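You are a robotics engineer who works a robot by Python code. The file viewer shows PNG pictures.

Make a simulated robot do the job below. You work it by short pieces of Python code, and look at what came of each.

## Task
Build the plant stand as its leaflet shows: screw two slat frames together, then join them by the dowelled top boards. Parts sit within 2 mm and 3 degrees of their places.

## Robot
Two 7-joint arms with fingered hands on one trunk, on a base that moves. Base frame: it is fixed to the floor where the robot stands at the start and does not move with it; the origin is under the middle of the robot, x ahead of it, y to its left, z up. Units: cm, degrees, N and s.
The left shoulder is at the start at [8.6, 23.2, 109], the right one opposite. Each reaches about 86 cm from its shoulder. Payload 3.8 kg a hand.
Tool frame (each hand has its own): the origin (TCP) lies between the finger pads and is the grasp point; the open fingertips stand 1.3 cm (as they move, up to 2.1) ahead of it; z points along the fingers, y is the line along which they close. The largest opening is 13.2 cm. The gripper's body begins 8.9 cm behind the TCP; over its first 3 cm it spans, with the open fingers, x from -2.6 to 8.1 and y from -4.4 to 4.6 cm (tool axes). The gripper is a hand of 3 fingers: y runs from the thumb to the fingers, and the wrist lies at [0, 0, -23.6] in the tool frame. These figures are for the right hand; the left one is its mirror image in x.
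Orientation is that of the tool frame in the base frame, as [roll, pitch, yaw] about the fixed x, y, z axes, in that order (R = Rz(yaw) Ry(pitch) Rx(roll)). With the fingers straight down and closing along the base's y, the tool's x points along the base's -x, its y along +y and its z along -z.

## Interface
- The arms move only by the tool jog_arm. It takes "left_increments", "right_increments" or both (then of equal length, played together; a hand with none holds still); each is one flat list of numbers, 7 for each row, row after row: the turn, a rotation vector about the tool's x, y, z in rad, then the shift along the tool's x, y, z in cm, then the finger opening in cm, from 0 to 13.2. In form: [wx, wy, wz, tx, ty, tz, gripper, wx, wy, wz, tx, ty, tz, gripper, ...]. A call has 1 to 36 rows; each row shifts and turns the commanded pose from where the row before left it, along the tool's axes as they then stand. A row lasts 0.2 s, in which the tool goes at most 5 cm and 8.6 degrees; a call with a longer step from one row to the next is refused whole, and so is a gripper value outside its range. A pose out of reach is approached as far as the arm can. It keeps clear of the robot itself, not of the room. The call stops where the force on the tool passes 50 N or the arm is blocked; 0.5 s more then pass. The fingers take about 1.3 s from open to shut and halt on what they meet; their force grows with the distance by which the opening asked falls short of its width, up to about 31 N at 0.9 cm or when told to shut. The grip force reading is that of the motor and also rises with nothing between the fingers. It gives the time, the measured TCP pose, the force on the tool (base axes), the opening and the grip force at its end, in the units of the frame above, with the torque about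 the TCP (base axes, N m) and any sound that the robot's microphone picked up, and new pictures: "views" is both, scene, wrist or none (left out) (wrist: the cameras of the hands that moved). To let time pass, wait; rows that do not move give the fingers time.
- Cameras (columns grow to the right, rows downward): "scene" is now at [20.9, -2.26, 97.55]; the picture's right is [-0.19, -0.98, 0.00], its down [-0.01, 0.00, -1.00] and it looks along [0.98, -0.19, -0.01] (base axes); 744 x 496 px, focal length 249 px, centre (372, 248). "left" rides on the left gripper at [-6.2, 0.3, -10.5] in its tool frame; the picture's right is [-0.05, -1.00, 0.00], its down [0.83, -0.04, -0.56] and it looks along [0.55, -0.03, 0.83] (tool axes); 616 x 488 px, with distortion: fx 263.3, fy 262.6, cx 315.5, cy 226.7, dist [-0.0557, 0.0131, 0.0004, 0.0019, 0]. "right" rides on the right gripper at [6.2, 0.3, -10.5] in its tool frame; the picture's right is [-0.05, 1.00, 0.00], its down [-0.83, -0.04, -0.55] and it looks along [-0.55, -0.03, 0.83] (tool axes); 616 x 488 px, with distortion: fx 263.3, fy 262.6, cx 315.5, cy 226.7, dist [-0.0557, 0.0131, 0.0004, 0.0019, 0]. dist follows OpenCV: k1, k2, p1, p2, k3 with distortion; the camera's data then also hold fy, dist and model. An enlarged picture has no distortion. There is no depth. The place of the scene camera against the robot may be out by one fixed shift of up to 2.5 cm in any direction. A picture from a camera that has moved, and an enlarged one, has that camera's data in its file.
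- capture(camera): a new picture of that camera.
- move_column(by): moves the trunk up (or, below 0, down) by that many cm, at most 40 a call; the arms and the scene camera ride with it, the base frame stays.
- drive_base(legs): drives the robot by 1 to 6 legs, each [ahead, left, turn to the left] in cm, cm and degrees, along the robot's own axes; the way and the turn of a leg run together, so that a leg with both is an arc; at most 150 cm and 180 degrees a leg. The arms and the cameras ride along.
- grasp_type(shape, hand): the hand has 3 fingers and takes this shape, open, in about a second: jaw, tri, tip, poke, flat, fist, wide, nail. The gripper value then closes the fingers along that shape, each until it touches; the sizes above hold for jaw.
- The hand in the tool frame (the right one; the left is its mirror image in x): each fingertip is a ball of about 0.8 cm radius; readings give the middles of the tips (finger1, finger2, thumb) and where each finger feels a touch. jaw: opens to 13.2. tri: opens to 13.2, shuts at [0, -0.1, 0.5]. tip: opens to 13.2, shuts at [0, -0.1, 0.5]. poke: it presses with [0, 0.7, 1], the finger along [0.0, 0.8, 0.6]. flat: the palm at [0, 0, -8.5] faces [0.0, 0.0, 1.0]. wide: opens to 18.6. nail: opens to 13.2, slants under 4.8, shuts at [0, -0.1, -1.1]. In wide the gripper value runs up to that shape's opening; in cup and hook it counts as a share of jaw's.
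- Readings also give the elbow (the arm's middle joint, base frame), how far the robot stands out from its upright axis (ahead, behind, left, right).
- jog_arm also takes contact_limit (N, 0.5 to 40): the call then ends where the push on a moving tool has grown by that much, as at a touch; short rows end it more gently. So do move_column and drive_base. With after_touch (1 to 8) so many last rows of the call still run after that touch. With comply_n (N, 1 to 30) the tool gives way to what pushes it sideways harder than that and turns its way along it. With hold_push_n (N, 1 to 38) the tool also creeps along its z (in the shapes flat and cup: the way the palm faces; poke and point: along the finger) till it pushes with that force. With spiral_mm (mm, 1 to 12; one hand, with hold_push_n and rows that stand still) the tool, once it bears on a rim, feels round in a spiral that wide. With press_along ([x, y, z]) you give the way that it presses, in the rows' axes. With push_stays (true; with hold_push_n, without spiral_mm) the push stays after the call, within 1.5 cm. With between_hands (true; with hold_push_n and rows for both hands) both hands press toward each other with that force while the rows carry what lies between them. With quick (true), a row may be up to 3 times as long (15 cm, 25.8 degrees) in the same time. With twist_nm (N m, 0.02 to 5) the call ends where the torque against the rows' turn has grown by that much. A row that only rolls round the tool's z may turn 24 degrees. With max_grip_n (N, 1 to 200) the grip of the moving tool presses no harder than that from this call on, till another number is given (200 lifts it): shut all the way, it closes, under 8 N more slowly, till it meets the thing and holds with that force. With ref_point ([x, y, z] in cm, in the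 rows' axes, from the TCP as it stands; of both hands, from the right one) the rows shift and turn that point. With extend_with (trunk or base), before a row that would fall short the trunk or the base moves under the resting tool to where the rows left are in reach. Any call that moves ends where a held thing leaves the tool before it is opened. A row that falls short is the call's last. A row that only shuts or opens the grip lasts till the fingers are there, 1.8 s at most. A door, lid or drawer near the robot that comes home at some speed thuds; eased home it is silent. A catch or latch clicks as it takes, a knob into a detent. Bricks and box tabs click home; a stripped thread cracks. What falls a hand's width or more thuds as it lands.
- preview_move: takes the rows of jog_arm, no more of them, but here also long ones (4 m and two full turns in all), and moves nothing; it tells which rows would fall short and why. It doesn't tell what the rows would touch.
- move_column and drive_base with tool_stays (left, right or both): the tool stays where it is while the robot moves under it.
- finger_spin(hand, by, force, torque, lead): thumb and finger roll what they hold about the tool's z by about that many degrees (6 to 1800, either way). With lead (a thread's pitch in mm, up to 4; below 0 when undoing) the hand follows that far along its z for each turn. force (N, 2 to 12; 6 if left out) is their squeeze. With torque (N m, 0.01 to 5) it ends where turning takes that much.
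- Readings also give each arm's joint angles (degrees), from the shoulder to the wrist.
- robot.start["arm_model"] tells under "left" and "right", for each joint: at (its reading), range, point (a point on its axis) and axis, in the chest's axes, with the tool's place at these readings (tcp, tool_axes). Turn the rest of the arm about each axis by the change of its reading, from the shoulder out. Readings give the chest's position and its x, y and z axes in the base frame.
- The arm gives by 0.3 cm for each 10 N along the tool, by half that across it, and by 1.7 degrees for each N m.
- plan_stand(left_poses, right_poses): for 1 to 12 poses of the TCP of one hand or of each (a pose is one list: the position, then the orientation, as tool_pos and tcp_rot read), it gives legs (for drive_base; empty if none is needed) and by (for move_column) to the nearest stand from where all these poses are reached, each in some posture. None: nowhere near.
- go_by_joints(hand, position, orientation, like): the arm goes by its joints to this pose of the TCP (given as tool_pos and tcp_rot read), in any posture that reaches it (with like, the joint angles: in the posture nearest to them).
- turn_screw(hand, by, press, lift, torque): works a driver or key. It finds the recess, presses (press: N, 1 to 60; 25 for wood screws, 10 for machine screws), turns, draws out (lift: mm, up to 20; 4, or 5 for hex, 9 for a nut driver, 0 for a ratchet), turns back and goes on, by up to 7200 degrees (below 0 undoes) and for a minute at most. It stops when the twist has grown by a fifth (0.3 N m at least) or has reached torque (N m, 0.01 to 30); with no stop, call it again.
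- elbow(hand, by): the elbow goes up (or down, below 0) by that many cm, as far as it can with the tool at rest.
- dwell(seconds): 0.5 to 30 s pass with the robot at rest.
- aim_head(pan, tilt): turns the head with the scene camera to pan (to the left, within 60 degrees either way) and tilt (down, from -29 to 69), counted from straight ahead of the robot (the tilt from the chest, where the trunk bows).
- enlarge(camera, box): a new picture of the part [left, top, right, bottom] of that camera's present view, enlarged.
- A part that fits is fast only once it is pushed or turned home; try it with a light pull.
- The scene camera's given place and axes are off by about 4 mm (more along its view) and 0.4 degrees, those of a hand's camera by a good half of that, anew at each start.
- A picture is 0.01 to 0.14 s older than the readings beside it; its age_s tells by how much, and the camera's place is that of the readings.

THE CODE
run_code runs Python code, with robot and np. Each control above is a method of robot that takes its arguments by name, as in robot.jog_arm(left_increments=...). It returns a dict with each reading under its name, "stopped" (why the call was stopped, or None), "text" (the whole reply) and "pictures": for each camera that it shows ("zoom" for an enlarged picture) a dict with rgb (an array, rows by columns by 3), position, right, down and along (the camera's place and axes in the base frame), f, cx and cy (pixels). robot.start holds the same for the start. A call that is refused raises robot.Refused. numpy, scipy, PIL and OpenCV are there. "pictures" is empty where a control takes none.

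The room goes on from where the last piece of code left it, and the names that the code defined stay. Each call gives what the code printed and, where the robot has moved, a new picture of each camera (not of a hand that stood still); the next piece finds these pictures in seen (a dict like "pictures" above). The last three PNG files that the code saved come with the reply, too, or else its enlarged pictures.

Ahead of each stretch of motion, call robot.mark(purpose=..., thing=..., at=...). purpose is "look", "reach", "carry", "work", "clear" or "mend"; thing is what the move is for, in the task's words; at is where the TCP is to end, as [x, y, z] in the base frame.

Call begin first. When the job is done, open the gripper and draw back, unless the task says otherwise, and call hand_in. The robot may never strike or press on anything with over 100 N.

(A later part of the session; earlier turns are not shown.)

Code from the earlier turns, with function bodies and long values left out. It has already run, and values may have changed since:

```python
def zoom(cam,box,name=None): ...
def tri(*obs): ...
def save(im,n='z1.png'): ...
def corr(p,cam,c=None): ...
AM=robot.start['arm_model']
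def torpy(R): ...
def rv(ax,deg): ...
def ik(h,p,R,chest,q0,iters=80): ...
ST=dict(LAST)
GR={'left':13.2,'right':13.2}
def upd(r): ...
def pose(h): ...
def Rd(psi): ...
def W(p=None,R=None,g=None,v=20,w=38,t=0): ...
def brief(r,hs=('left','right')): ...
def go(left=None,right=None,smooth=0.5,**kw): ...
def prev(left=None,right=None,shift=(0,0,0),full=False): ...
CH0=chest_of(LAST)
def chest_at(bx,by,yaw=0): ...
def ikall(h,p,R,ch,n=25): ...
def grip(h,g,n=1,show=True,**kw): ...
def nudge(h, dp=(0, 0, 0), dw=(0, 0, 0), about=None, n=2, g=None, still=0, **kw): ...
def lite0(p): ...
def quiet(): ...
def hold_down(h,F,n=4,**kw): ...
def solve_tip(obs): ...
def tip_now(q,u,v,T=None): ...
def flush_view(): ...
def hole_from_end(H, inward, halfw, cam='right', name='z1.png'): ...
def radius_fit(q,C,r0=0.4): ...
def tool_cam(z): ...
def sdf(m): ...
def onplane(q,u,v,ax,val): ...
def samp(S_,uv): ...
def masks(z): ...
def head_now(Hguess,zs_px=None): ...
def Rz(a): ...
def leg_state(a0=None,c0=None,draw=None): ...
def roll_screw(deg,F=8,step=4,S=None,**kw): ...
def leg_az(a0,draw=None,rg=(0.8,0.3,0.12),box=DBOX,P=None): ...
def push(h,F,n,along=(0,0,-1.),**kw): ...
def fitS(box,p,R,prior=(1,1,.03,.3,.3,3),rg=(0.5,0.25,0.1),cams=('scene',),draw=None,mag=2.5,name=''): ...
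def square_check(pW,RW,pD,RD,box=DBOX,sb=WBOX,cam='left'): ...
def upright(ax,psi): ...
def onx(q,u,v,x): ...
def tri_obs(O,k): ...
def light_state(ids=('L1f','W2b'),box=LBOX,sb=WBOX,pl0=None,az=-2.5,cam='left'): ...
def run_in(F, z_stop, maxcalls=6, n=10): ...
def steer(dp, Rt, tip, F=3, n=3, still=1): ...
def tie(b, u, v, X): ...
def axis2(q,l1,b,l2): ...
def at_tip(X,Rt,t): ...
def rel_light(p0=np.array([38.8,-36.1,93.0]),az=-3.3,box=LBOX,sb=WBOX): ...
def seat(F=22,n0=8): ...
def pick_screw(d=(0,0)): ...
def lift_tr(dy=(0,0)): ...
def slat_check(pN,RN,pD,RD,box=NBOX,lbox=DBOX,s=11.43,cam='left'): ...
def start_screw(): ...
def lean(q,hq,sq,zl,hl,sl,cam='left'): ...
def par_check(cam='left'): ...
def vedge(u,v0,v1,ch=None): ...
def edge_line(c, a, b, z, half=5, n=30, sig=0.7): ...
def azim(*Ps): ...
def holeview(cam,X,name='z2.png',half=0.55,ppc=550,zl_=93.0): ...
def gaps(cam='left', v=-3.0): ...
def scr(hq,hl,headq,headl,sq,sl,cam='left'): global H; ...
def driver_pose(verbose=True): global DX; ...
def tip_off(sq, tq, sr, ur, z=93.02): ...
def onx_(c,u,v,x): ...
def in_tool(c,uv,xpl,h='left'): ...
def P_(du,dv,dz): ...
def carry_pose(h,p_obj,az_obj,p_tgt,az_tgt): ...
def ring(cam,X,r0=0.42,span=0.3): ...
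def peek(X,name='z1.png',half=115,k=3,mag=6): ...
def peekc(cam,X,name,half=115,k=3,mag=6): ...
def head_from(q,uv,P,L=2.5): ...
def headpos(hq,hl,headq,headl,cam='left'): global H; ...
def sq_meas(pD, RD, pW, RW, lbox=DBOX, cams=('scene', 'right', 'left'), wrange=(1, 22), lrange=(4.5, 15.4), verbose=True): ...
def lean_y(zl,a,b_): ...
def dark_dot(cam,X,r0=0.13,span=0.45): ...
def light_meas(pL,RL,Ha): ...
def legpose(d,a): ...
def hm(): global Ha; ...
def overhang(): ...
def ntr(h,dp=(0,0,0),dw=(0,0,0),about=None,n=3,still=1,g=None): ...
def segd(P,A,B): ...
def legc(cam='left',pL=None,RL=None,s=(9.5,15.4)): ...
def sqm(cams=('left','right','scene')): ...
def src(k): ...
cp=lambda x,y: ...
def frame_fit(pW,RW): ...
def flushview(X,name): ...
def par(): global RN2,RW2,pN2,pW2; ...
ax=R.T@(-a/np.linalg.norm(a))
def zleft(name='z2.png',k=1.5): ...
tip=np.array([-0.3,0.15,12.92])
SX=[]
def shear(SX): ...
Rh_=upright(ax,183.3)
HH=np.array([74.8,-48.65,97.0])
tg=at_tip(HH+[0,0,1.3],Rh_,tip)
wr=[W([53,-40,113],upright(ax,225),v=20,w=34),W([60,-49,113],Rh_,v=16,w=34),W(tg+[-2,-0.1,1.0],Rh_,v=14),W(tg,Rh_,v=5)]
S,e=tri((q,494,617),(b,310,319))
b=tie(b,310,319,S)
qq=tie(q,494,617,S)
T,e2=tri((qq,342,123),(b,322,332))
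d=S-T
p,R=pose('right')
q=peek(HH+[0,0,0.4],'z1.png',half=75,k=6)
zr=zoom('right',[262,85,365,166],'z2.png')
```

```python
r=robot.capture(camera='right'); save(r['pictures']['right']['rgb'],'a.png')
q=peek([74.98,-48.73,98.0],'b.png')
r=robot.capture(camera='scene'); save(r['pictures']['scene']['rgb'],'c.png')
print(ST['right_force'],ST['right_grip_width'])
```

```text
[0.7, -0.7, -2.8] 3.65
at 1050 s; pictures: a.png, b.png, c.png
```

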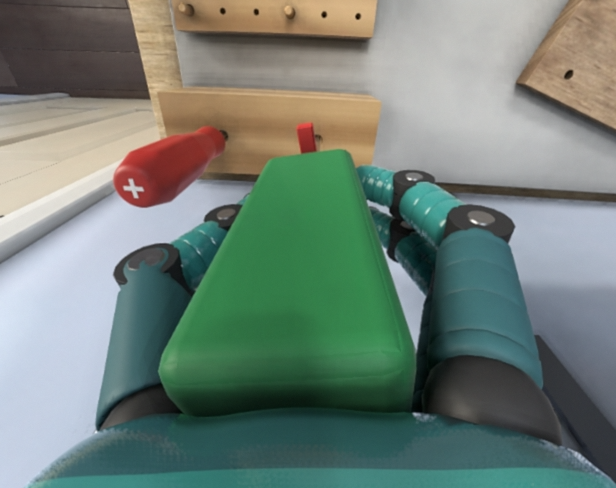

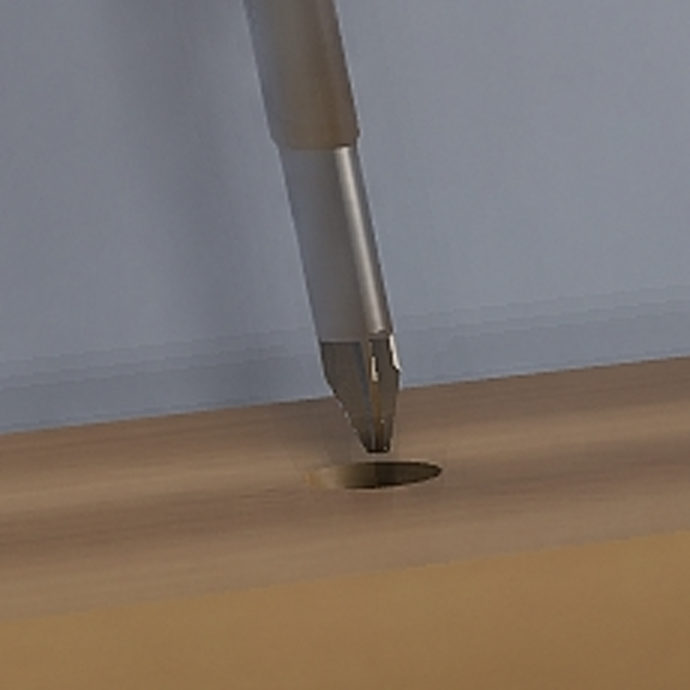

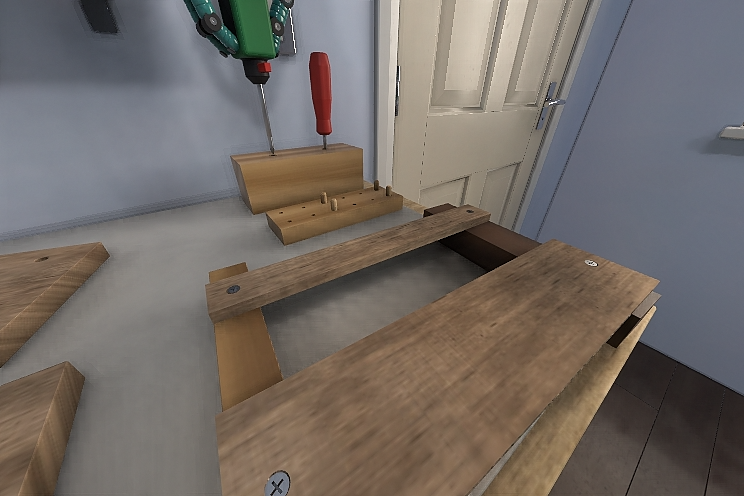

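```python
p,R=pose('right')
robot.mark(purpose='carry',thing='electric driver',at=[float(p[0]),float(p[1]),103.65])
r=nudge('right',(0,0,-6.6),n=12,still=1,contact_limit=3.5)
q=peek([74.98,-48.73,98.5],'b.png',half=200,k=2,mag=4)
```

```text
t=1052.7 stopped=None
 right pos [75.15, -48.62, 103.54] rot [-179.4, -1.7, -177.0] F [1.4, -0.9, -3.1] T [0.05, -0.14, -0.02] w 3.62 gf 30.3 q [100.7, 36.5, -81.1, 40.4, -79.5, 94.9, 111.4] elb [47.68, -58.06, 125.38]
  right joints allow a turn about the tool's z of: [60.0, -280.0]
  right_touch: [[1.08, 2.06, 0.44], [-1.2, 2.2, 0.6], [0.0, -2.11, 0.37]]
  right err [0.13 0.14 0.1 ] 0.40 deg
at 1053 s; pictures: scene, right, b.png
```

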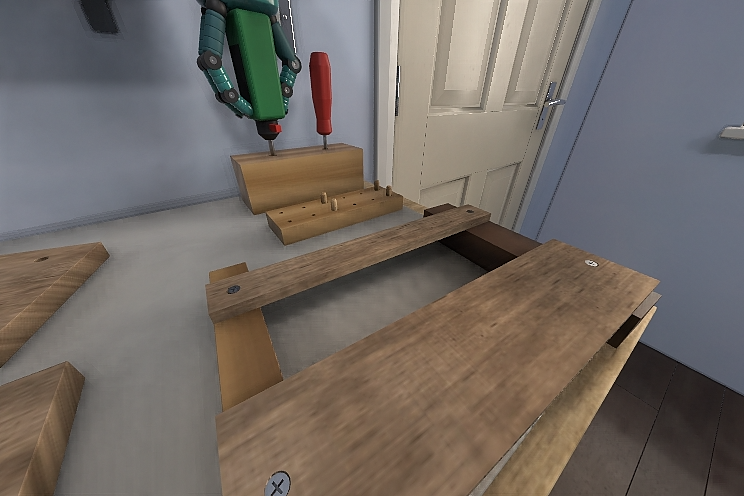

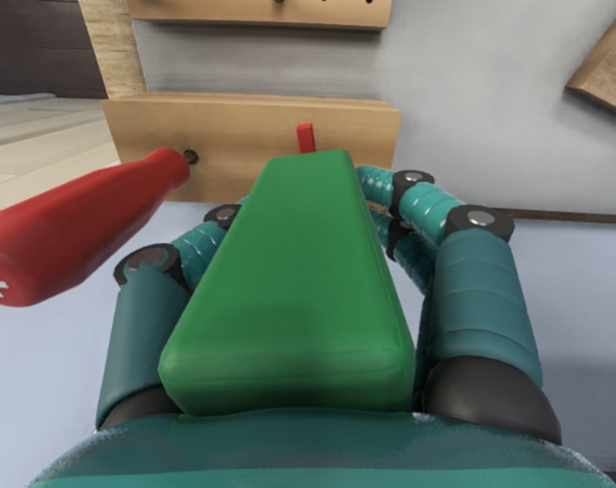

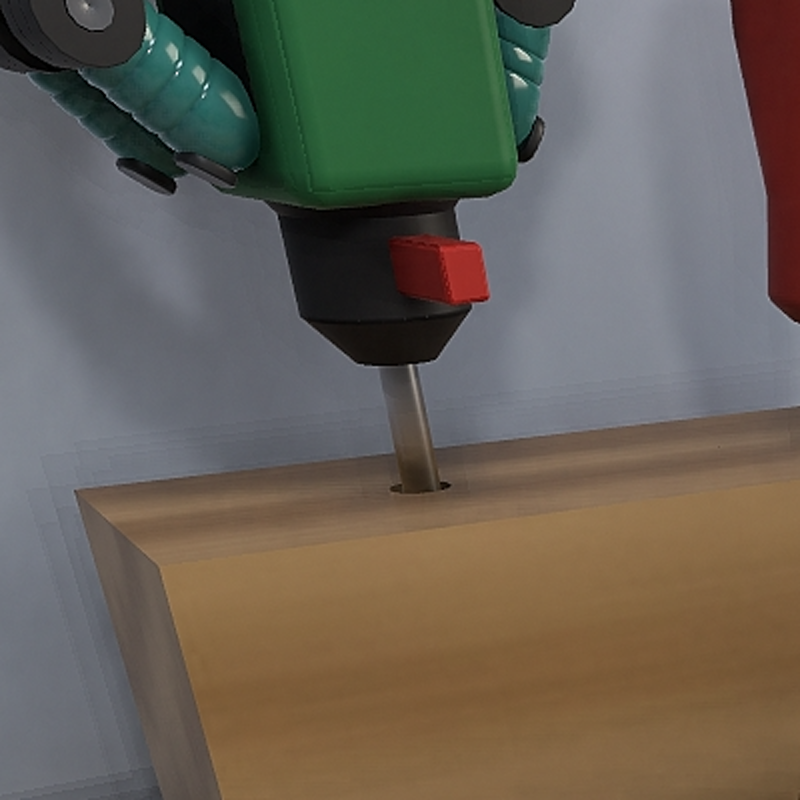

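```python
r=nudge('right',(-0.1,-0.08,-0.8),n=8,still=0,contact_limit=2.5)
r=upd(robot.dwell(seconds=0.5)); brief(r,('right',))
q=peek([74.98,-48.73,98.5],'b.png',half=200,k=2,mag=4)
```

```text
t=1056.2 stopped=stopped in row 4 (right hand): the force on the tool changed by as much as was asked; the commanded pose now lies on the row's line, as far along as the tool got
 right pos [75.19, -48.68, 103.83] rot [-179.4, -2.1, -177.0] F [0.8, 0.3, -2.8] T [-0.01, -0.04, 0.03] w 3.62 gf 31.0 q [101.0, 35.8, -81.1, 38.9, -79.4, 95.5, 110.7] elb [47.95, -57.37, 125.43]
  right joints allow a turn about the tool's z of: [60.0, -280.0]
  stopped in row 4 (right hand): the force on the tool changed by as much as was asked; the commanded pose now lies on the row's line, as far along as the tool got
  right_touch: [[1.13, 1.93, 0.55], [-1.18, 2.09, 0.62], [-0.02, -2.06, 0.38]]
  right err [0.14 0.02 1.09] 0.40 deg
t=1056.9 stopped=None
 right pos [75.3, -48.75, 104.15] rot [-179.4, -2.1, -177.0] F [0.9, 0.4, -3.4] T [-0.02, 0.01, 0.01] w 3.62 gf 31.1 q [101.3, 35.5, -81.0, 38.2, -79.3, 96.0, 110.3] elb [47.87, -57.58, 125.29]
  right_touch: [[1.12, 1.99, 0.46], [-1.25, 2.2, 0.66], [0.0, -2.12, 0.46]]
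at 1057 s; pictures: scene, right, b.png
```

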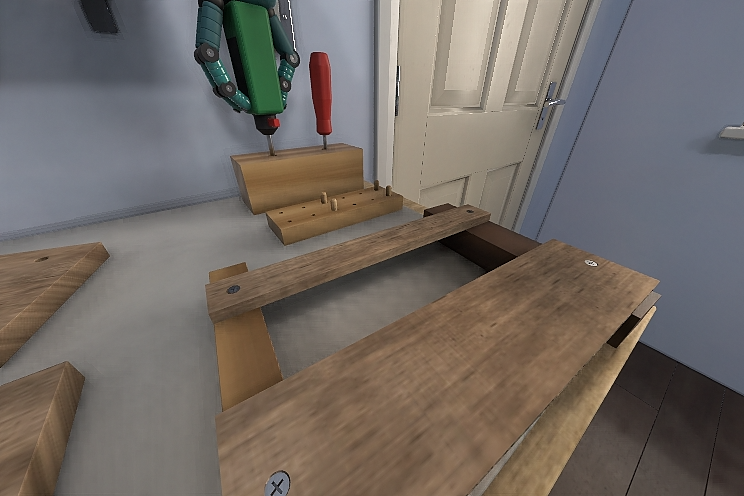

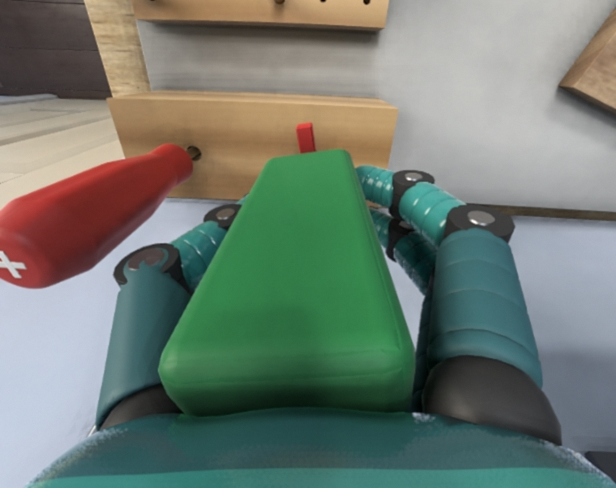

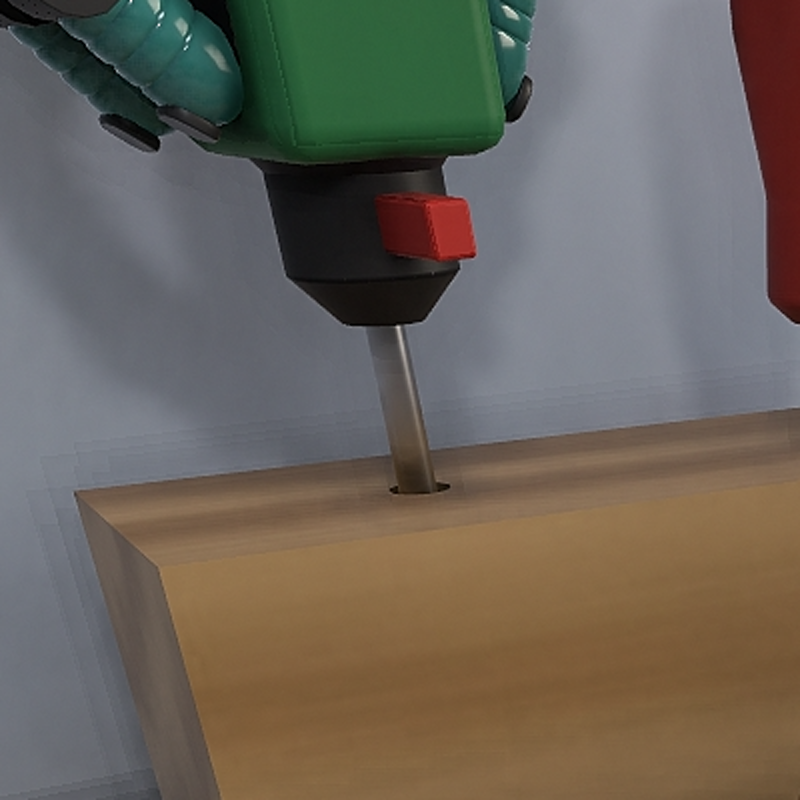

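```python
p,R=pose('right')
tgt=np.array([75.08,-48.70,103.35])
r=nudge('right',tgt-p,n=4,still=1)
robot.mark(purpose='clear',thing='electric driver',at=[66.0,-48.7,105.0])
r=grip('right',5.0,n=2)
q=peek([74.98,-48.73,103],'b.png',half=240,k=2,mag=3)
```

```text
t=1060.4 stopped=None
 right pos [75.07, -48.58, 103.55] rot [-179.3, -1.8, -177.0] F [1.0, -0.7, 0.6] T [-0.03, -0.12, -0.01] w 3.63 gf 31.0 q [100.6, 36.5, -81.1, 40.6, -79.5, 94.9, 111.6] elb [47.95, -58.19, 125.14]
  right joints allow a turn about the tool's z of: [60.0, -280.0]
  right_touch: [[1.12, 1.99, 0.47], [-1.22, 2.26, 0.54], [0.02, -2.13, 0.27]]
  right err [-0.01  0.12  0.2 ] 0.32 deg
t=1062.2 stopped=None
 right pos [74.88, -48.57, 103.53] rot [-179.3, -1.8, -176.8] F [-0.6, -0.3, 3.3] T [-0.07, -0.02, 0.03] w 4.33 gf 5.0 q [100.6, 36.8, -81.0, 41.4, -79.4, 94.9, 112.0] elb [47.69, -58.3, 124.93]
  right joints allow a turn about the tool's z of: [60.0, -280.0]
  right_touch: [[1.08, 1.89, 0.42], [-1.25, 2.18, 0.52], [0.04, -2.22, 0.23]]
  tips [[1.16, 2.66, 0.41], [-1.25, 2.87, 0.51], [0.0, -2.89, 0.28]]
at 1063 s; pictures: scene, right, b.png
```

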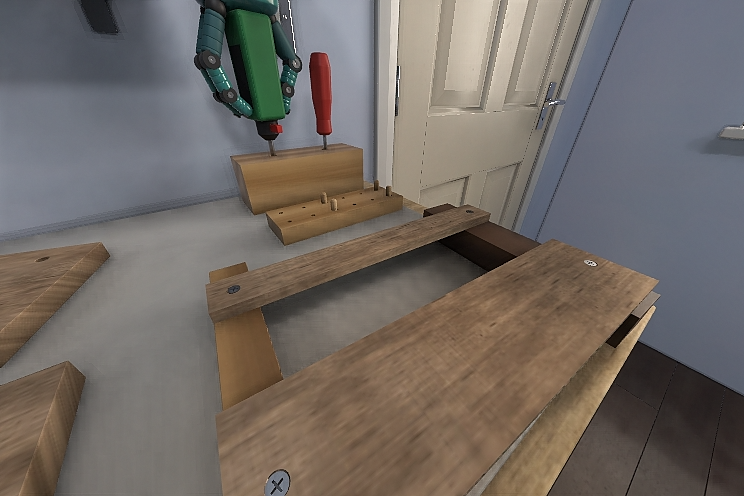

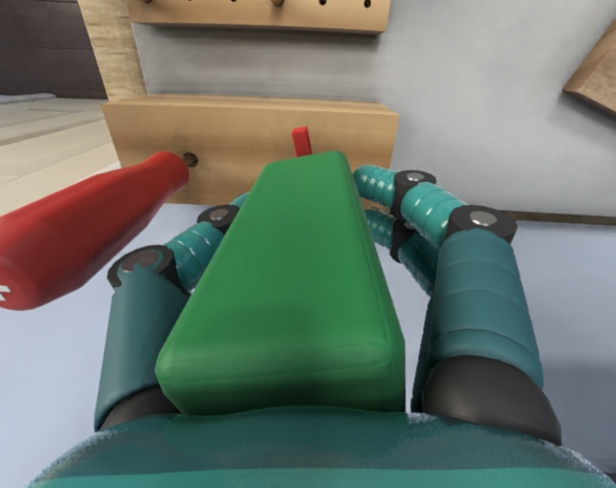

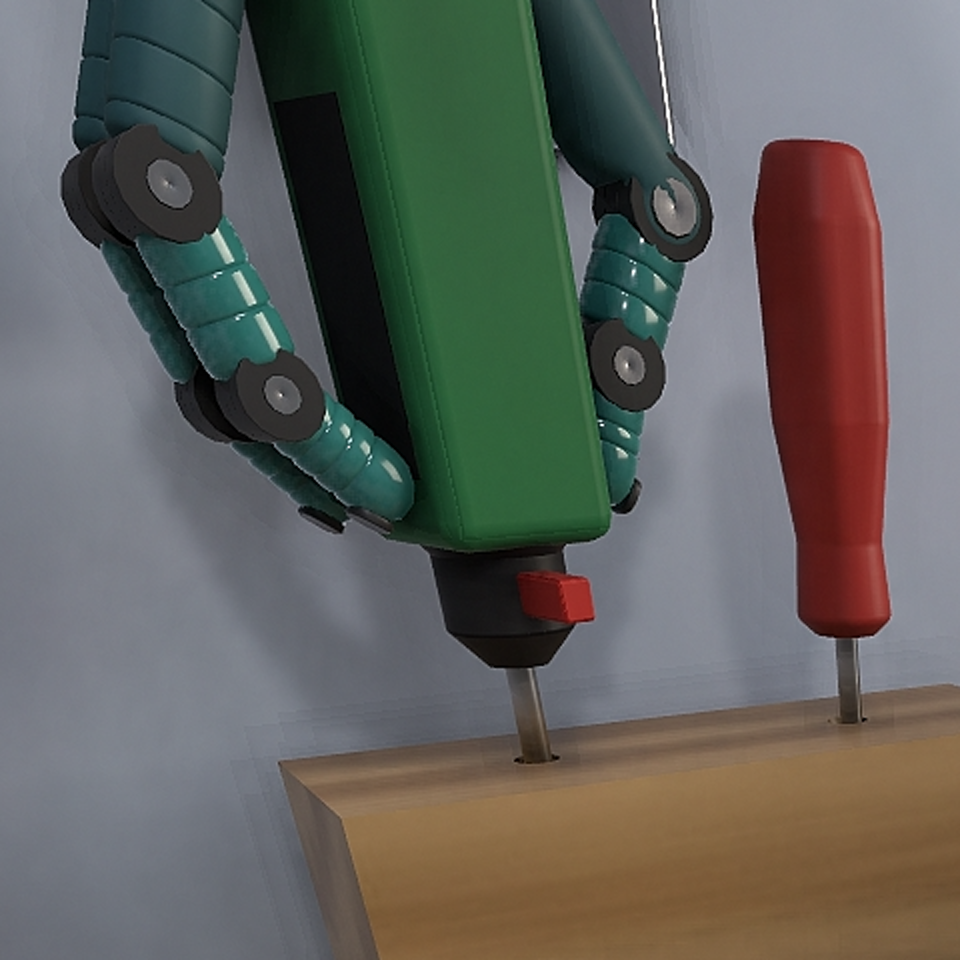

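```python
uS=(SX[1]-SX[0]); uS[2]=0; uS/=np.linalg.norm(uS)
uL=(SX[3]-SX[1]); uL[2]=0; uL/=np.linalg.norm(uL); nL=np.array([-uL[1],uL[0],0])
A=SX[0]+4.9*uS; A[2]=93.9
B=SX[1]+14.45*uL+0.2*nL; B[2]=92.3
RA=Rd(264.45); RB=Rd(173.45)
print(A,B)
p,R=pose('right')
wr=[W(p+[0,0,1.5],None,5.4,v=5),W([66,-48.7,105.3],None,5.4,v=12),W([54,-50,104],Rd(205),9.0),W(A+[0,0,5],RA,9.0),W(A,RA,9.0,v=8)]
wl=[W([48,-5,103],None,5),W(B+[0,2,9],RB,5),W(B+[0,0,4],RB,5),W(B,RB,5,v=8)]
prev(left=wl,right=wr)
ch=(np.array(ST['chest position']),np.array(ST['chest axes']).T)
for h,P,RR in(('right',A,RA),('left',B,RB)):
    S=ikall(h,P,RR,ch); print(h,[(round(s[0]),s[1].round(0),s[2].round(0)) for s in S[:3]])
```

```text
[ 37.856 -54.24   93.9  ] [ 54.035 -37.07   92.3  ]
right hand would fall short: row 4, 5 (row 4: joint 4 at its end (1 is at the shoulder); short by 2.9 cm and 10.0 degrees; another posture of the arm reaches the last pose; with extend_with the robot looks for a place from which the rows are in reach)
left fingertips at the last pose, as now bent (base frame): [[55.1, -38.1, 92.8], [52.8, -37.2, 92.5], [54.0, -37.0, 92.8]]
right fingertips at the last pose, as now bent (base frame): [[35.0, -55.2, 93.6], [35.0, -52.8, 93.6], [40.9, -54.6, 93.7]]
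right [(2, array([-62., 130.,  61., 142., -87.,  61.,  79.]), array([ 27., -78., 132.])), (2, array([-60., 131.,  59., 142., -87.,  61.,  79.]), array([ 28., -78., 132.])), (1, array([-43., 137.,  40., 143., -83.,  51.,  78.]), array([ 28., -76., 136.]))]
left [(40, array([ 117.,   18., -107.,   85.,  -64.,   59.,  -17.]), array([ 46., -12., 130.])), (31, array([ 95.,  19., -79.,  85., -91.,  84., -12.]), array([ 48.,  -8., 119.])), (25, array([ 90.,  18., -72.,  85., -97.,  90., -12.]), array([ 48.,  -8., 116.]))]
at 1065 s; pictures: scene
```

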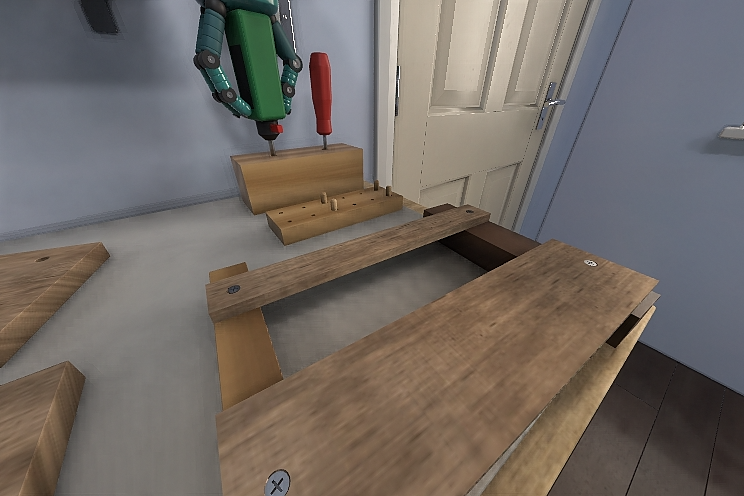

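```python
uD=(SX[2]-SX[0]); uD[2]=0; uD/=np.linalg.norm(uD); nD=np.array([-uD[1],uD[0],0])
A1=SX[1]-3.7*uS; A1[2]=93.9
B1_=SX[0]+14.3*uD+0.45*nD; B1_[2]=92.3
print(A1,B1_, CH0)
b0=np.array([13.77,-28.59,0])
for b in [(0,-24),(-2,-24),(2,-26)]:
    sh=np.array([b[0],b[1],0])-b0
    print('base',b)
    wl=[W(np.array([40,-10,103])),W(A1+[0,0,5],RA),W(A1,RA)]
    wr=[W(np.array([52,-50,104]),Rd(260)),W(B1_+[0,0,5],Rd(353.6)),W(B1_,Rd(353.6))]
    prev(left=wl,right=wr,shift=sh)
    ch=chest_at(b[0],b[1])
    for h,P,RR in(('left',A1,RA),('right',B1_,Rd(353.6))):
        S=ikall(h,P,RR,ch); print(h,[(round(s[0]),s[1].round(0),s[2].round(0)) for s in S[:2]])
```

```text
[ 39.296 -39.345  93.9  ] [ 51.644 -60.282  92.3  ] (array([ -1.78,   0.05, 118.29]), array([[ 0.992,  0.   ,  0.123],
       [ 0.   ,  1.   ,  0.   ],
       [-0.123,  0.   ,  0.992]]))
base (0, -24)
every row is in reach
left fingertips at the last pose, as now bent (base frame): [[53.9, -42.9, 94.4], [53.1, -45.2, 94.1], [52.9, -44.0, 94.4]]
right fingertips at the last pose, as now bent (base frame): [[66.2, -67.8, 91.7], [63.8, -67.7, 91.7], [65.7, -61.9, 91.8]]
left [(32, array([108.,   9., -88.,  72., -77.,  77.,  78.]), array([ 33., -11., 124.])), (31, array([ 114.,    8.,  -95.,   72.,  111.,  -71., -104.]), array([ 32., -12., 126.]))]
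right [(42, array([ 90.,  71., -92.,  81., -78.,  73., -57.]), array([ 25., -71., 124.])), (37, array([ 82.,  70., -80.,  81.,  97., -78., 124.]), array([ 24., -71., 122.]))]
base (-2, -24)
every row is in reach
left fingertips at the last pose, as now bent (base frame): [[55.9, -42.9, 94.4], [55.1, -45.2, 94.1], [54.9, -44.0, 94.4]]
right fingertips at the last pose, as now bent (base frame): [[68.2, -67.8, 91.7], [65.8, -67.7, 91.7], [67.7, -61.9, 91.8]]
left [(30, array([ 102.,    7.,  -80.,   67.,   94.,  -84., -106.]), array([ 31., -11., 121.])), (28, array([ 122.,    5., -110.,   67.,  129.,  -63., -114.]), array([ 28., -14., 129.]))]
right [(44, array([  94.,   67., -100.,   75.,  108.,  -71.,  119.]), array([ 24., -69., 125.])), (36, array([ 83.,  67., -81.,  75., -83.,  79., -59.]), array([ 24., -70., 121.]))]
base (2, -26)
every row is in reach
left fingertips at the last pose, as now bent (base frame): [[51.9, -40.9, 94.4], [51.1, -43.2, 94.1], [50.9, -42.0, 94.4]]
right fingertips at the last pose, as now bent (base frame): [[64.2, -65.8, 91.7], [61.8, -65.7, 91.7], [63.7, -59.9, 91.8]]
left [(36, array([111.,  13., -92.,  82., 106., -72., -98.]), array([ 35., -11., 126.])), (36, array([114.,  13., -96.,  82., -71.,  69.,  81.]), array([ 35., -11., 127.]))]
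right [(42, array([ 90.,  72., -91.,  89., -80.,  73., -51.]), array([ 26., -73., 124.])), (38, array([ 84.,  72., -83.,  89., -83.,  77., -50.]), array([ 26., -74., 122.]))]
at 1069 s; pictures: scene
```

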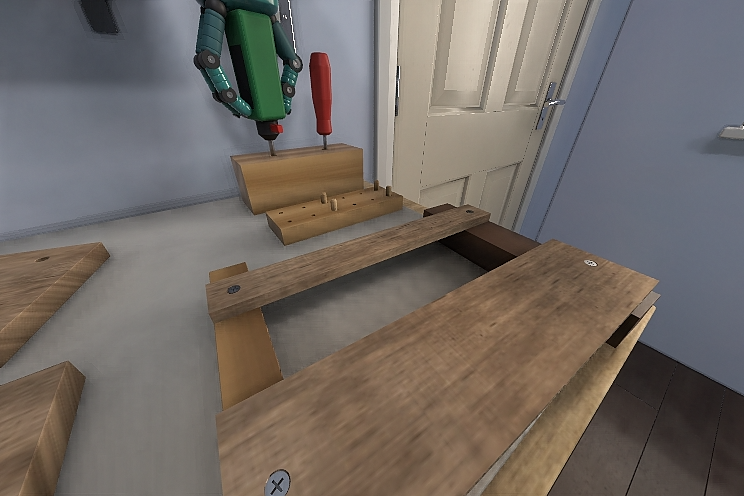

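```python
p,R=pose('right')
robot.mark(purpose='clear',thing='electric driver',at=[64,-59,105.3])
r=go(right=[W(p+[0,0,1.6],None,5.4,v=3),W([69,-48.8,105.3],None,5.4,v=7),W([66,-50,105.3],Rd(190),5.6,v=12),W([64,-59,105.3],Rd(235),6.0,v=15)],smooth=0.4,contact_limit=None) if False else None
r=go(right=[W(p+[0,0,1.6],None,5.4,v=3),W([69,-48.8,105.3],None,5.4,v=7),W([66,-50,105.3],Rd(190),5.6,v=12),W([64,-59,105.3],Rd(235),6.0,v=15)],smooth=0.4)
q=peek([74.98,-48.73,103],'b.png',half=240,k=2,mag=3)
```

```text
t=1072.4 stopped=None
 right pos [64.05, -58.99, 105.16] rot [179.6, -0.1, -125.1] F [-0.5, -0.1, -0.4] T [-0.02, -0.01, -0.03] w 5.92 gf 0.1 q [93.4, 69.6, -74.2, 86.2, -78.5, 93.5, 72.1] elb [38.94, -74.84, 126.61]
  right joints allow a turn about the tool's z of: [100.0, -240.0]
  right err [ 0.05  0.01 -0.14] 0.42 deg
at 1073 s; pictures: scene, right, b.png
```

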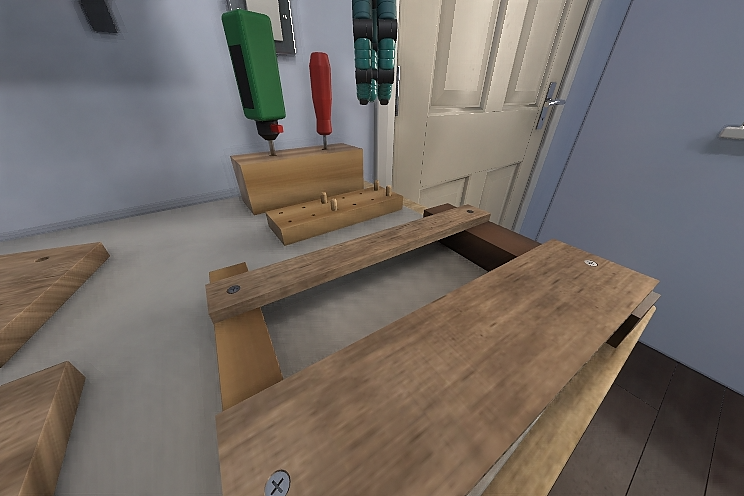

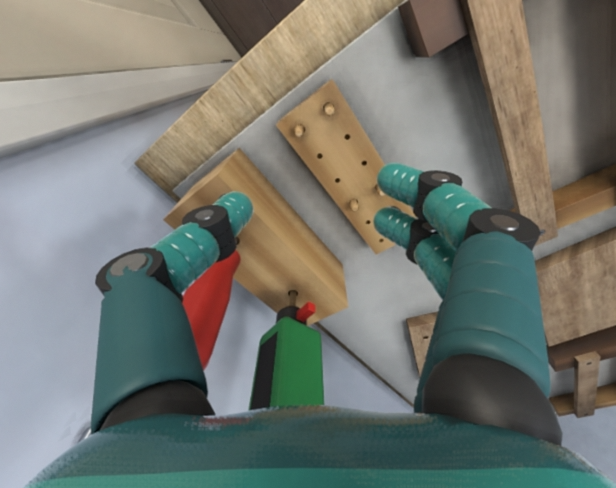

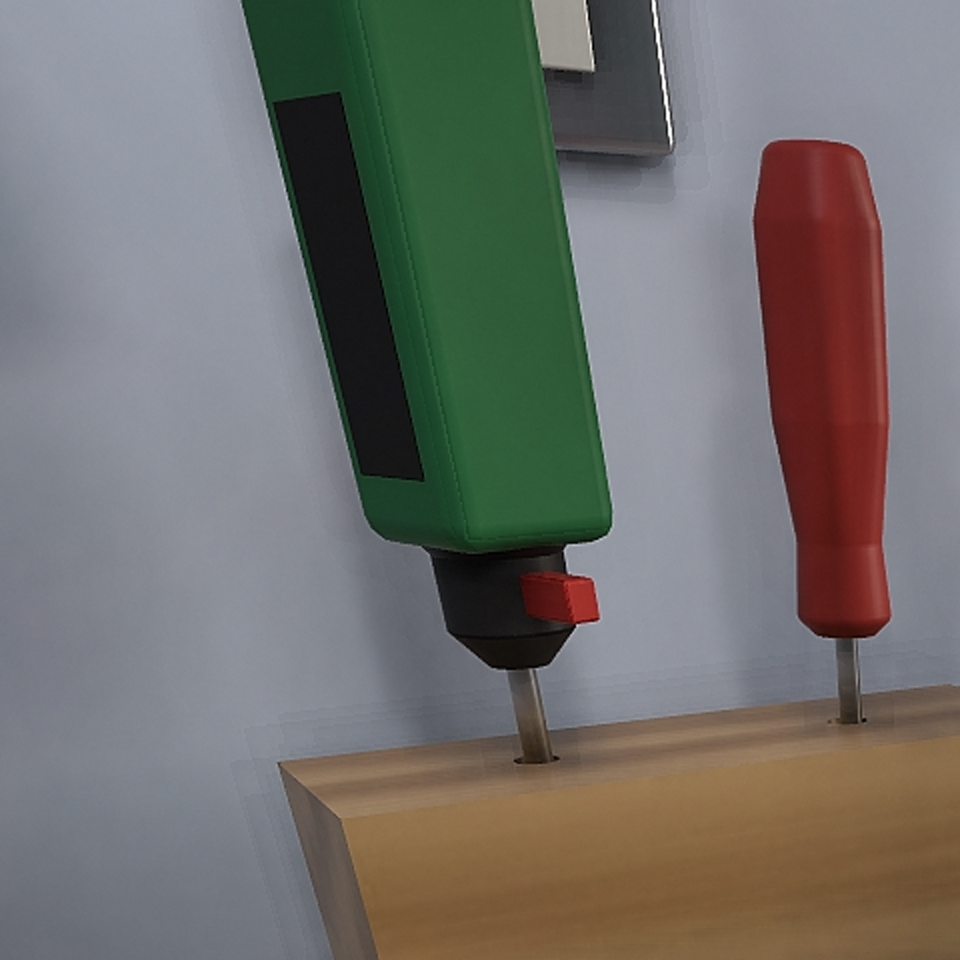

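```python
def lying(edge,az):
    u=np.array([np.cos(np.radians(az)),np.sin(np.radians(az)),0]); n=np.array([0,0,1.])
    return np.array(edge,float),np.c_[np.cross(-n,u),-n,u]   # tool-like axes: x, y=-n, z=u
def hand_on(F,depth=1.65,tau=0):
    o,RF=F; Rh=RF@rv([1,0,0],-tau)
    return o+depth*RF[:,2],Rh
def pivot(F,phi):
    o,RF=F; P=o+19.4*RF[:,2]+3.46*RF[:,1]; ax=np.cross(RF[:,2],RF[:,1]); Q=rv(ax,phi)
    return P+Q@(o-P),Q@RF
F2=lying((37.16,11.03,93.46),-8.15)
mid=(SX[0]+SX[1])/2; F1=lying((mid[0]-3.5*np.cos(np.radians(5.55)),mid[1]+3.5*np.sin(np.radians(5.55)),93.46),-5.55)
print(F1[0],hand_on(F1,tau=15)[1],pivot(F1,90))
def sim(h,path,b,q0s,verbose=True):
    ch=chest_at(*b); out=[]
    for q in q0s:
        worst=999; Es=0; el=[]
        lo,hi=np.array(AM[h]['range']).T; Q=[]
        for p,R in path:
            q,E,pts=ik(h,p,R,ch,q); worst=min(worst,np.min(np.minimum(q-lo,hi-q))); Es=max(Es,E); el.append(pts[3]); Q.append(q)
        if verbose: print(h,'margin %.0f err %.2f'%(worst,Es),Q[0].round(0),el[0].round(0),'->',Q[-1].round(0),el[-1].round(0))
for b in [(-2,-23),(-3,-21),(0,-22)]:
    print(b)
    for h,F,fin in(('left',F2,(np.array([56.96,8.5,108.5]),Rd(270))),('right',F1,(np.array([50,-46,110.5]),Rd(270)))):
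        path=[(hand_on(F,tau=15)[0]-5*F[1][:,2],hand_on(F,tau=15)[1])]+[hand_on(pivot(F,a),tau=15*(1-a/65)) for a in np.linspace(0,65,10)]+[fin]
        S=ikall(h,*path[0],chest_at(*b),n=30)
        sim(h,path,b,[s[1] for s in S[:4]])
```

```text
[ 35.035 -47.051  93.46 ] [[-0.097 -0.258  0.961]
 [-0.995  0.025 -0.093]
 [ 0.    -0.966 -0.259]] (array([ 57.788, -49.262, 109.4  ]), array([[-0.097, -0.995, -0.   ],
       [-0.995,  0.097, -0.   ],
       [-0.   ,  0.   , -1.   ]]))
(-2, -23)
left margin 3 err 0.02 [ -32.   52.    4.  139.   -7.  -22. -126.] [-16.  26. 102.] -> [  90.   50.  -48.   52.   77. -110. -161.] [ 29.  15. 122.]
left margin 0 err 8.04 [-32.  65.  -2. 139. 147.  27.  87.] [-13.  30. 108.] -> [ 118.   41. -147.   33.  160.  -89.  172.] [ 30.   8. 132.]
left margin 0 err 8.04 [-32.  58.   1. 139. 160.  24.  70.] [-15.  28. 105.] -> [ 118.   41. -147.   33.  160.  -89.  172.] [ 30.   8. 132.]
left margin 3 err 0.02 [-28.  81. -13. 140. -49. -39. -69.] [ -8.  33. 114.] -> [  91.   50.  -51.   52.   80. -109. -161.] [ 29.  15. 123.]
(-3, -21)
left margin 3 err 0.01 [ -27.   47.    1.  141.   -2.  -27. -135.] [-16.  26. 100.] -> [  91.   45.  -45.   48.   73. -111. -161.] [ 29.  15. 122.]
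left margin 3 err 0.02 [ -27.   51.   -1.  141.   -9.  -27. -126.] [-16.  28. 101.] -> [  91.   46.  -47.   48.   75. -110. -161.] [ 29.  15. 123.]
left margin 3 err 0.02 [ -27.   62.   -6.  141.  -26.  -31. -103.] [-13.  31. 105.] -> [  92.   47.  -51.   48.   78. -109. -161.] [ 29.  15. 123.]
left margin 1 err 0.01 [ -26.   32.    8.  141.   23.  -30. -168.] [-18.  20.  95.] -> [  88.   43.  -36.   48.   65. -114. -163.] [ 30.  14. 121.]
(0, -22)
left margin 0 err 0.19 [-36.  64.  -3. 142. -37. -28. -92.] [-13.  30. 108.] -> [  87.   53.  -47.   62.   80. -111. -155.] [ 30.  18. 122.]
left margin 0 err 9.67 [-36.  55.   1. 142. 157.  24.  69.] [-15.  28. 105.] -> [-61. 147.  58.  61. 143. -72. 172.] [ 19.  21. 136.]
left margin 0 err 0.19 [ -36.   51.    3.  142.  -14.  -22. -121.] [-16.  27. 103.] -> [  87.   53.  -47.   62.   80. -111. -155.] [ 30.  18. 122.]
left margin 0 err 9.67 [-35.  65.  -3. 142. 142.  29.  89.] [-13.  31. 108.] -> [-61. 147.  58.  61. 143. -72. 172.] [ 19.  21. 136.]
at 1073 s; pictures: none, as the robot has not moved
```

```python
b0=np.array([13.77,-28.59,0])
def standpath(F,fin,tau=15,back=4.0,amax=65):
    p0,R0=hand_on(F,tau=tau)
    return [(p0-back*F[1][:,2],R0),(p0,R0)]+[hand_on(pivot(F,a),tau=tau*(1-a/amax)) for a in np.linspace(0,amax,6)[1:]]+[fin]
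for b in [(-2,-23),(-3,-24)]:
    sh=np.array([b[0],b[1],0])-b0; print('--- base',b)
    pa=standpath(F2,(np.array([56.96,8.5,108.5]),Rd(270)))
    wl=[W([40,-10,103]),W(A1+[0,0,5],RA),W(A1,RA),W(A1+[0,0,7],RA),W([38,-5,103],RA@rv([1,0,0],30)),W([33,11.5,99],pa[0][1])]+[W(p,R) for p,R in pa]
    r=prev(left=wl,shift=sh)
for b in [(-3,-10),(-4,-12)]:
    sh=np.array([b[0],b[1],0])-b0; print('--- base',b)
    pa=standpath(F1,(np.array([49,-40,110.5]),Rd(270)))
    wr=[W([48,-50,104],Rd(265)),W([40,-48,102],Rd(265)@rv([1,0,0],30)),W([31,-46.6,99],pa[0][1])]+[W(p,R) for p,R in pa]+[W([45,-33,110.5],Rd(360)),W([42,-20,110.5],Rd(450))]
    r=prev(right=wr,shift=sh)
```

```text
--- base (-2, -23)
left hand would fall short: row 6, 7, 8, 9, 10 (row 6: joint 4 at its end (1 is at the shoulder); short by 16.5 cm and 42.0 degrees; another posture of the arm reaches the last pose; with extend_with the robot looks for a place from which the rows are in reach)
left fingertips at the last pose, as now bent (base frame): [[73.6, 4.0, 109.0], [72.9, 1.6, 108.7], [72.7, 2.8, 109.0]]
--- base (-3, -24)
left hand would fall short: row 6, 7, 8, 9, 10 (row 6: joint 4 at its end (1 is at the shoulder); short by 15.5 cm and 40.0 degrees; another posture of the arm reaches the last pose; with extend_with the robot looks for a place from which the rows are in reach)
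left fingertips at the last pose, as now bent (base frame): [[74.6, 5.0, 109.0], [73.9, 2.6, 108.7], [73.6, 3.8, 109.0]]
--- base (-3, -10)
right hand would fall short: row 3, 4, 5, 6 (row 3: joint 4 at its end (1 is at the shoulder); short by 6.5 cm and 31.0 degrees; another posture of the arm reaches the last pose; with extend_with the robot looks for a place from which the rows are in reach)
right fingertips at the last pose, as now bent (base frame): [[62.6, -37.5, 110.0], [62.6, -39.9, 110.1], [54.9, -38.7, 110.2]]
--- base (-4, -12)
right hand would fall short: row 3, 4, 5, 6, 7, 11, 12, 13 (row 3: joint 4 at its end (1 is at the shoulder); short by 5.2 cm and 25.0 degrees; another posture of the arm reaches the last pose; with extend_with the robot looks for a place from which the rows are in reach)
right fingertips at the last pose, as now bent (base frame): [[63.6, -35.5, 109.9], [63.6, -37.9, 110.0], [55.9, -36.7, 110.2]]
at 1075 s; pictures: scene
```

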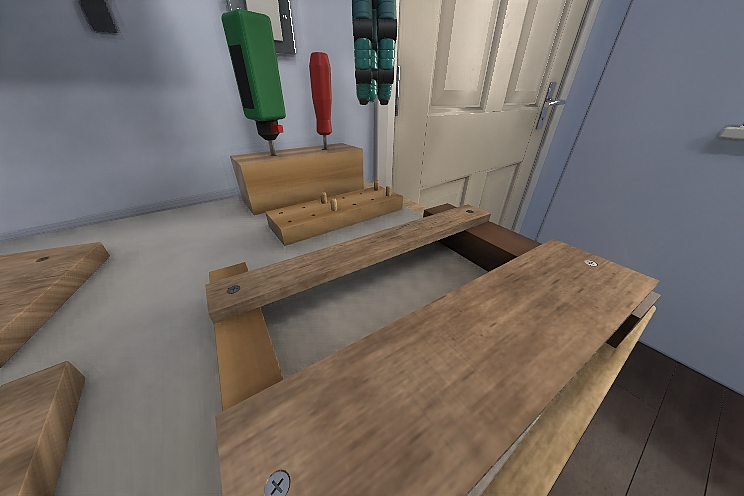

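```python
for b in [(-1,-32),(-2,-31)]:
    sh=np.array([b[0],b[1],0])-b0; print('--- base',b)
    pa=standpath(F2,(np.array([56.96,8.5,108.5]),Rd(270)),back=3.9)
    Rv=Rd(261.85)
    wl=[W([40,-10,103]),W(A1+[0,0,5],RA),W(A1,RA),W(A1+[0,0,7],RA),W([41,5,101],Rv@rv([1,0,0],15)),W([38,11,98.5],Rv@rv([1,0,0],45)),W([35.3,11.3,96],Rv@rv([1,0,0],65))]+[W(p,R) for p,R in pa]
    r=prev(left=wl,shift=sh)
    wr=[W(np.array([52,-60,104]),Rd(260)),W(B1_+[0,0,5],Rd(353.6)),W(B1_,Rd(353.6))]
    r=prev(right=wr,shift=sh)
for b in [(-4,-1),(-3,1)]:
    sh=np.array([b[0],b[1],0])-b0; print('--- base',b)
    pa=standpath(F1,(np.array([47,-44,110.5]),Rd(270)),back=3.9); Rv=Rd(264.45)
    wr=[W([46,-48,102],Rv),W([36,-47,98.5],Rv@rv([1,0,0],45)),W([33.2,-46.8,96],Rv@rv([1,0,0],65))]+[W(p,R) for p,R in pa]+[W([44,-33,110.5],Rd(360)),W([41,-20,110.5],Rd(450)),W([40,8.5,110.5],Rd(450)),W([40,8.5,107.75],Rd(450))]
    r=prev(right=wr,shift=sh)
```

```text
--- base (-1, -32)
left hand would fall short: row 7, 8, 9, 10 (row 7: joint 3, 5 at its end (1 is at the shoulder); short by 1.1 cm and 6.0 degrees; another posture of the arm reaches the last pose; with extend_with the robot looks for a place from which the rows are in reach)
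left fingertips at the last pose, as now bent (base frame): [[72.6, 13.0, 109.0], [72.0, 10.6, 108.7], [71.7, 11.8, 109.0]]
every row is in reach
right fingertips at the last pose, as now bent (base frame): [[67.1, -60.9, 91.8], [64.7, -60.6, 91.9], [66.8, -53.1, 92.0]]
--- base (-2, -31)
left hand would fall short: row 7, 8, 9, 10, 11 (row 7: joint 3, 5 at its end (1 is at the shoulder); short by 1.4 cm and 7.0 degrees; another posture of the arm reaches the last pose; with extend_with the robot looks for a place from which the rows are in reach)
left fingertips at the last pose, as now bent (base frame): [[73.6, 12.0, 109.0], [73.0, 9.6, 108.7], [72.7, 10.8, 109.0]]
every row is in reach
right fingertips at the last pose, as now bent (base frame): [[68.1, -61.9, 91.8], [65.8, -61.6, 91.9], [67.8, -54.1, 92.0]]
--- base (-4, -1)
right hand would fall short: row 3, 4, 5, 6, 7 (row 3: joint 5 at its end (1 is at the shoulder); short by 2.6 cm and 14.0 degrees; another posture of the arm reaches the last pose; with extend_with the robot looks for a place from which the rows are in reach)
right fingertips at the last pose, as now bent (base frame): [[61.5, -18.0, 107.2], [61.5, -20.4, 107.3], [53.8, -19.2, 107.4]]
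--- base (-3, 1)
right hand would fall short: row 3, 4, 5, 6, 7 (row 3: joint 3, 5 at its end (1 is at the shoulder); short by 1.6 cm and 9.0 degrees; another posture of the arm reaches the last pose; with extend_with the robot looks for a place from which the rows are in reach)
right fingertips at the last pose, as now bent (base frame): [[60.5, -20.0, 107.2], [60.5, -22.4, 107.3], [52.8, -21.2, 107.4]]
at 1078 s; pictures: scene
```

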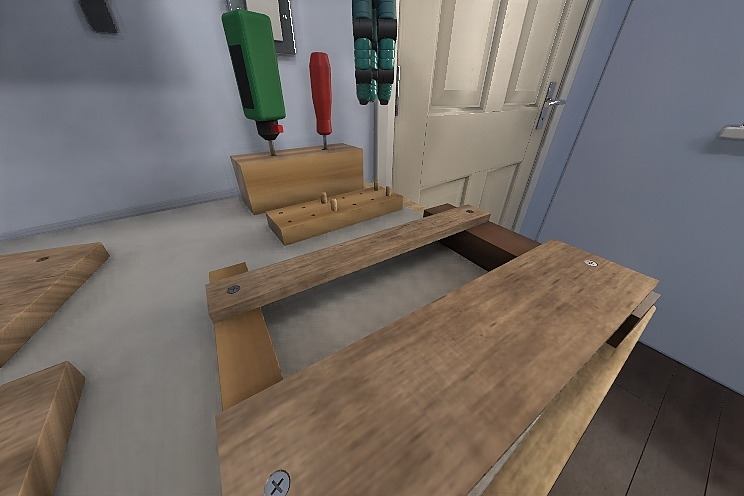

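```python
print(AM['left']['range'],AM['right']['range'])
def family(h,p,R,ch,n=60):
    S=ikall(h,p,R,ch,n=n)
    return S
b=(-1,-32); ch=chest_at(*b)
pa=standpath(F2,(np.array([56.96,8.5,108.5]),Rd(270)),back=3.9)
for i in (0,1,2,3,4,7):
    S=family('left',*pa[i],ch); S.sort(key=lambda s:(s[1][5]>0,s[2][2]))
    print(i,pa[i][0])
    for s in S[::max(1,len(S)//8)]: print('   ',round(s[0]),s[1].round(0),s[2].round(0))
```

```text
[[-66.0, 170.0], [-23.0, 147.0], [-147.0, 147.0], [2.0, 144.0], [-164.0, 164.0], [-115.0, 115.0], [-172.0, 172.0]] [[-66.0, 170.0], [-23.0, 147.0], [-147.0, 147.0], [2.0, 144.0], [-164.0, 164.0], [-115.0, 115.0], [-172.0, 172.0]]
0 [34.933 11.349 93.46 ]
    14 [ -4.  -0.  53. 130.  67. -72. 132.] [-5. -6. 86.]
    16 [-29.  34.  26. 128.  71. -27. 154.] [-17.  11.  97.]
    0 [ -37.   52.   18.  128.   46.   -9. -172.] [-17.  17. 104.]
    17 [-42.  70.  11. 127. -61. -14. -56.] [-14.  22. 112.]
    14 [ 15. 109. -72. 130. -72. -55. -25.] [  2.  24. 126.]
    0 [  86.  109. -147.  129.  -76.  -56.  -24.] [  3.  23. 127.]
    0 [-39.  60.  15. 128. 164.   6.  74.] [-16.  19. 108.]
    6 [160. 112. 141. 124. 103.  53. 156.] [  1.  23. 126.]
    14 [ 35. 109. -93. 130. 106.  55. 155.] [  2.  24. 126.]
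1 [38.793 10.796 93.46 ]
    17 [ -0.   2.  48. 127.  62. -69. 135.] [-3. -5. 86.]
    0 [ -27.   50.   15.  125.   45.  -16. -172.] [-14.  17. 101.]
    19 [ -29.   57.   12.  125.   21.  -11. -145.] [-13.  19. 104.]
    19 [-32.  70.   6. 125. -38. -14. -78.] [-11.  22. 110.]
    0 [164. 118. 147. 121. -73. -43. -29.] [  1.  23. 123.]
    16 [ 39. 106. -90. 128. -68. -50. -28.] [  4.  24. 125.]
    18 [ -15.   21.   31.  126. -115.   44.  -31.] [-11.   5.  90.]
    0 [-31.  64.   9. 125. 164.  11.  77.] [-12.  21. 107.]
    16 [ 41. 106. -93. 128. 112.  50. 152.] [  4.  24. 125.]
2 [40.014 10.621 97.364]
    12 [ 15.   4.  54. 132.  48. -92. 145.] [ 6. -3. 87.]
    4 [ -7.  29.  34. 131.  55. -63. 168.] [-6. 10. 91.]
    14 [ -31.   73.   19.  130.   32.  -23. -137.] [ -9.  23. 112.]
    15 [-48.  94.  22. 129. -19. -20. -73.] [ -5.  24. 122.]
    4 [ 108.  120. -143.  131.  -44.  -24.  -50.] [ -2.  23. 127.]
    11 [ 24. 117. -63. 133. -49. -32. -33.] [  2.  22. 130.]
    11 [-32. 136. -19. 130. -55. -51. -11.] [ 10.  17. 136.]
    5 [  36.   -7.   75.  133. -144.  110.  -54.] [ 16. -11.  90.]
    0 [ 103.   18.  139.  132.  149.  115. -140.] [ 34.  -8. 122.]
    0 [-66. 101.  35. 128. 144.  25. 129.] [ -2.  24. 126.]
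3 [ 42.073  10.326 100.891]
    1 [  32.    8.   55.  131.   33. -114.  147.] [15. -3. 90.]
    15 [ -21.   78.   25.  129.   58.  -42. -151.] [ -5.  24. 113.]
    0 [ -66.  100.   52.  126.   36.  -21. -115.] [ -2.  24. 127.]
    0 [ -66.  100.   52.  126.   36.  -21. -115.] [ -2.  24. 127.]
    12 [ 60. 119. -81. 132.  14. -16. -90.] [ -0.  22. 131.]
    13 [ 22. 122. -46. 131.  -9. -16. -60.] [  1.  21. 134.]
    13 [  18.   21.   43.  131. -135.  100.  -15.] [ 8.  5. 90.]
    1 [  98.    2.  116.  132.  148.  114. -115.] [ 33. -15. 117.]
    14 [  2. 129. -31. 130. 148.  19. 148.] [  4.  18. 137.]
4 [ 44.865   9.927 103.859]
    0 [  31.   28.   37.  124.   39. -115.  170.] [16.  7. 94.]
    0 [  18.   49.   26.  123.   56.  -95. -172.] [ 8. 17. 99.]
    12 [ 106.    0.  110.  125.  -49. -103.   72.] [ 33. -17. 122.]
    19 [ 105.  114. -109.  125.   73.  -33. -144.] [  2.  23. 129.]
    6 [ -7. 141. -17. 121. -32.  -3. -17.] [  7.  14. 141.]
    3 [142.  31. 144. 124. -68. -58.  45.] [ 25.  -7. 143.]
    5 [  97.   -2.  101.  125.  136.  110. -101.] [ 33. -17. 117.]
    0 [ -66.  107.   64.  118. -104.   33.   35.] [  1.  23. 128.]
    3 [ -7. 140. -17. 121. 161.   2. 150.] [  7.  14. 141.]
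7 [ 56.96   8.5  108.5 ]
    0 [  96.   18.   70.   47.  -62. -115.  141.] [ 34.  -7. 121.]
    3 [  99.   17.   77.   47.  -70. -112.  140.] [ 34.  -7. 122.]
    0 [  91.   58.  -56.   47.   83. -106. -172.] [ 28.  10. 124.]
    0 [  96.   60.  -72.   47.   95. -101. -172.] [ 28.  10. 126.]
    18 [ 118.   22.  129.   47. -120.  -89.  142.] [ 32.  -8. 131.]
    1 [  85.   53.  -36.   46. -114.  114.    6.] [ 29.   9. 121.]
    10 [105.  16.  93.  47.  95. 105. -42.] [ 34.  -9. 125.]
    14 [119.  23. 133.  47.  56.  88. -37.] [ 32.  -8. 132.]
    0 [123.  27. 147.  46.  41.  83. -33.] [ 31.  -6. 134.]
    1 [ 123.   53. -146.   46.  -29.   80.   -5.] [ 27.   4. 135.]
at 1078 s; pictures: none, as the robot has not moved
```

```python
robot.mark(purpose='reach',thing='first slat frame',at=[51.6,-60.3,92.3])
r=upd(robot.drive_base(legs=[[-14.8,-3.4,0.1]])); brief(r); print(ST['robot x, y, heading'],ST['chest position'])
r=upd(robot.aim_head(pan=-22,tilt=22)); save(r['pictures']['scene']['rgb'],'a.png')
```

```text
t=1079.9 stopped=None
 left pos [31.53, 2.76, 102.12] rot [-177.2, -30.0, -97.1] F [0.8, -0.6, -0.7] T [0.02, 0.03, -0.02] w 0.00 gf 31.2 q [32.2, 110.2, -32.5, 113.9, -43.7, 68.2, 5.6] elb [3.73, 22.46, 128.89]
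 right pos [49.57, -62.15, 105.2] rot [179.9, 0.0, -125.1] F [0.5, 0.4, -0.6] T [0.02, -0.01, -0.02] w 5.92 gf 0.1 q [93.4, 69.7, -74.2, 86.6, -78.6, 93.2, 72.4] elb [24.21, -78.15, 126.61]
[-1.04, -31.93, -0.0] [-2.66, -32.18, 118.48]
at 1081 s; pictures: scene, right, left, a.png
```

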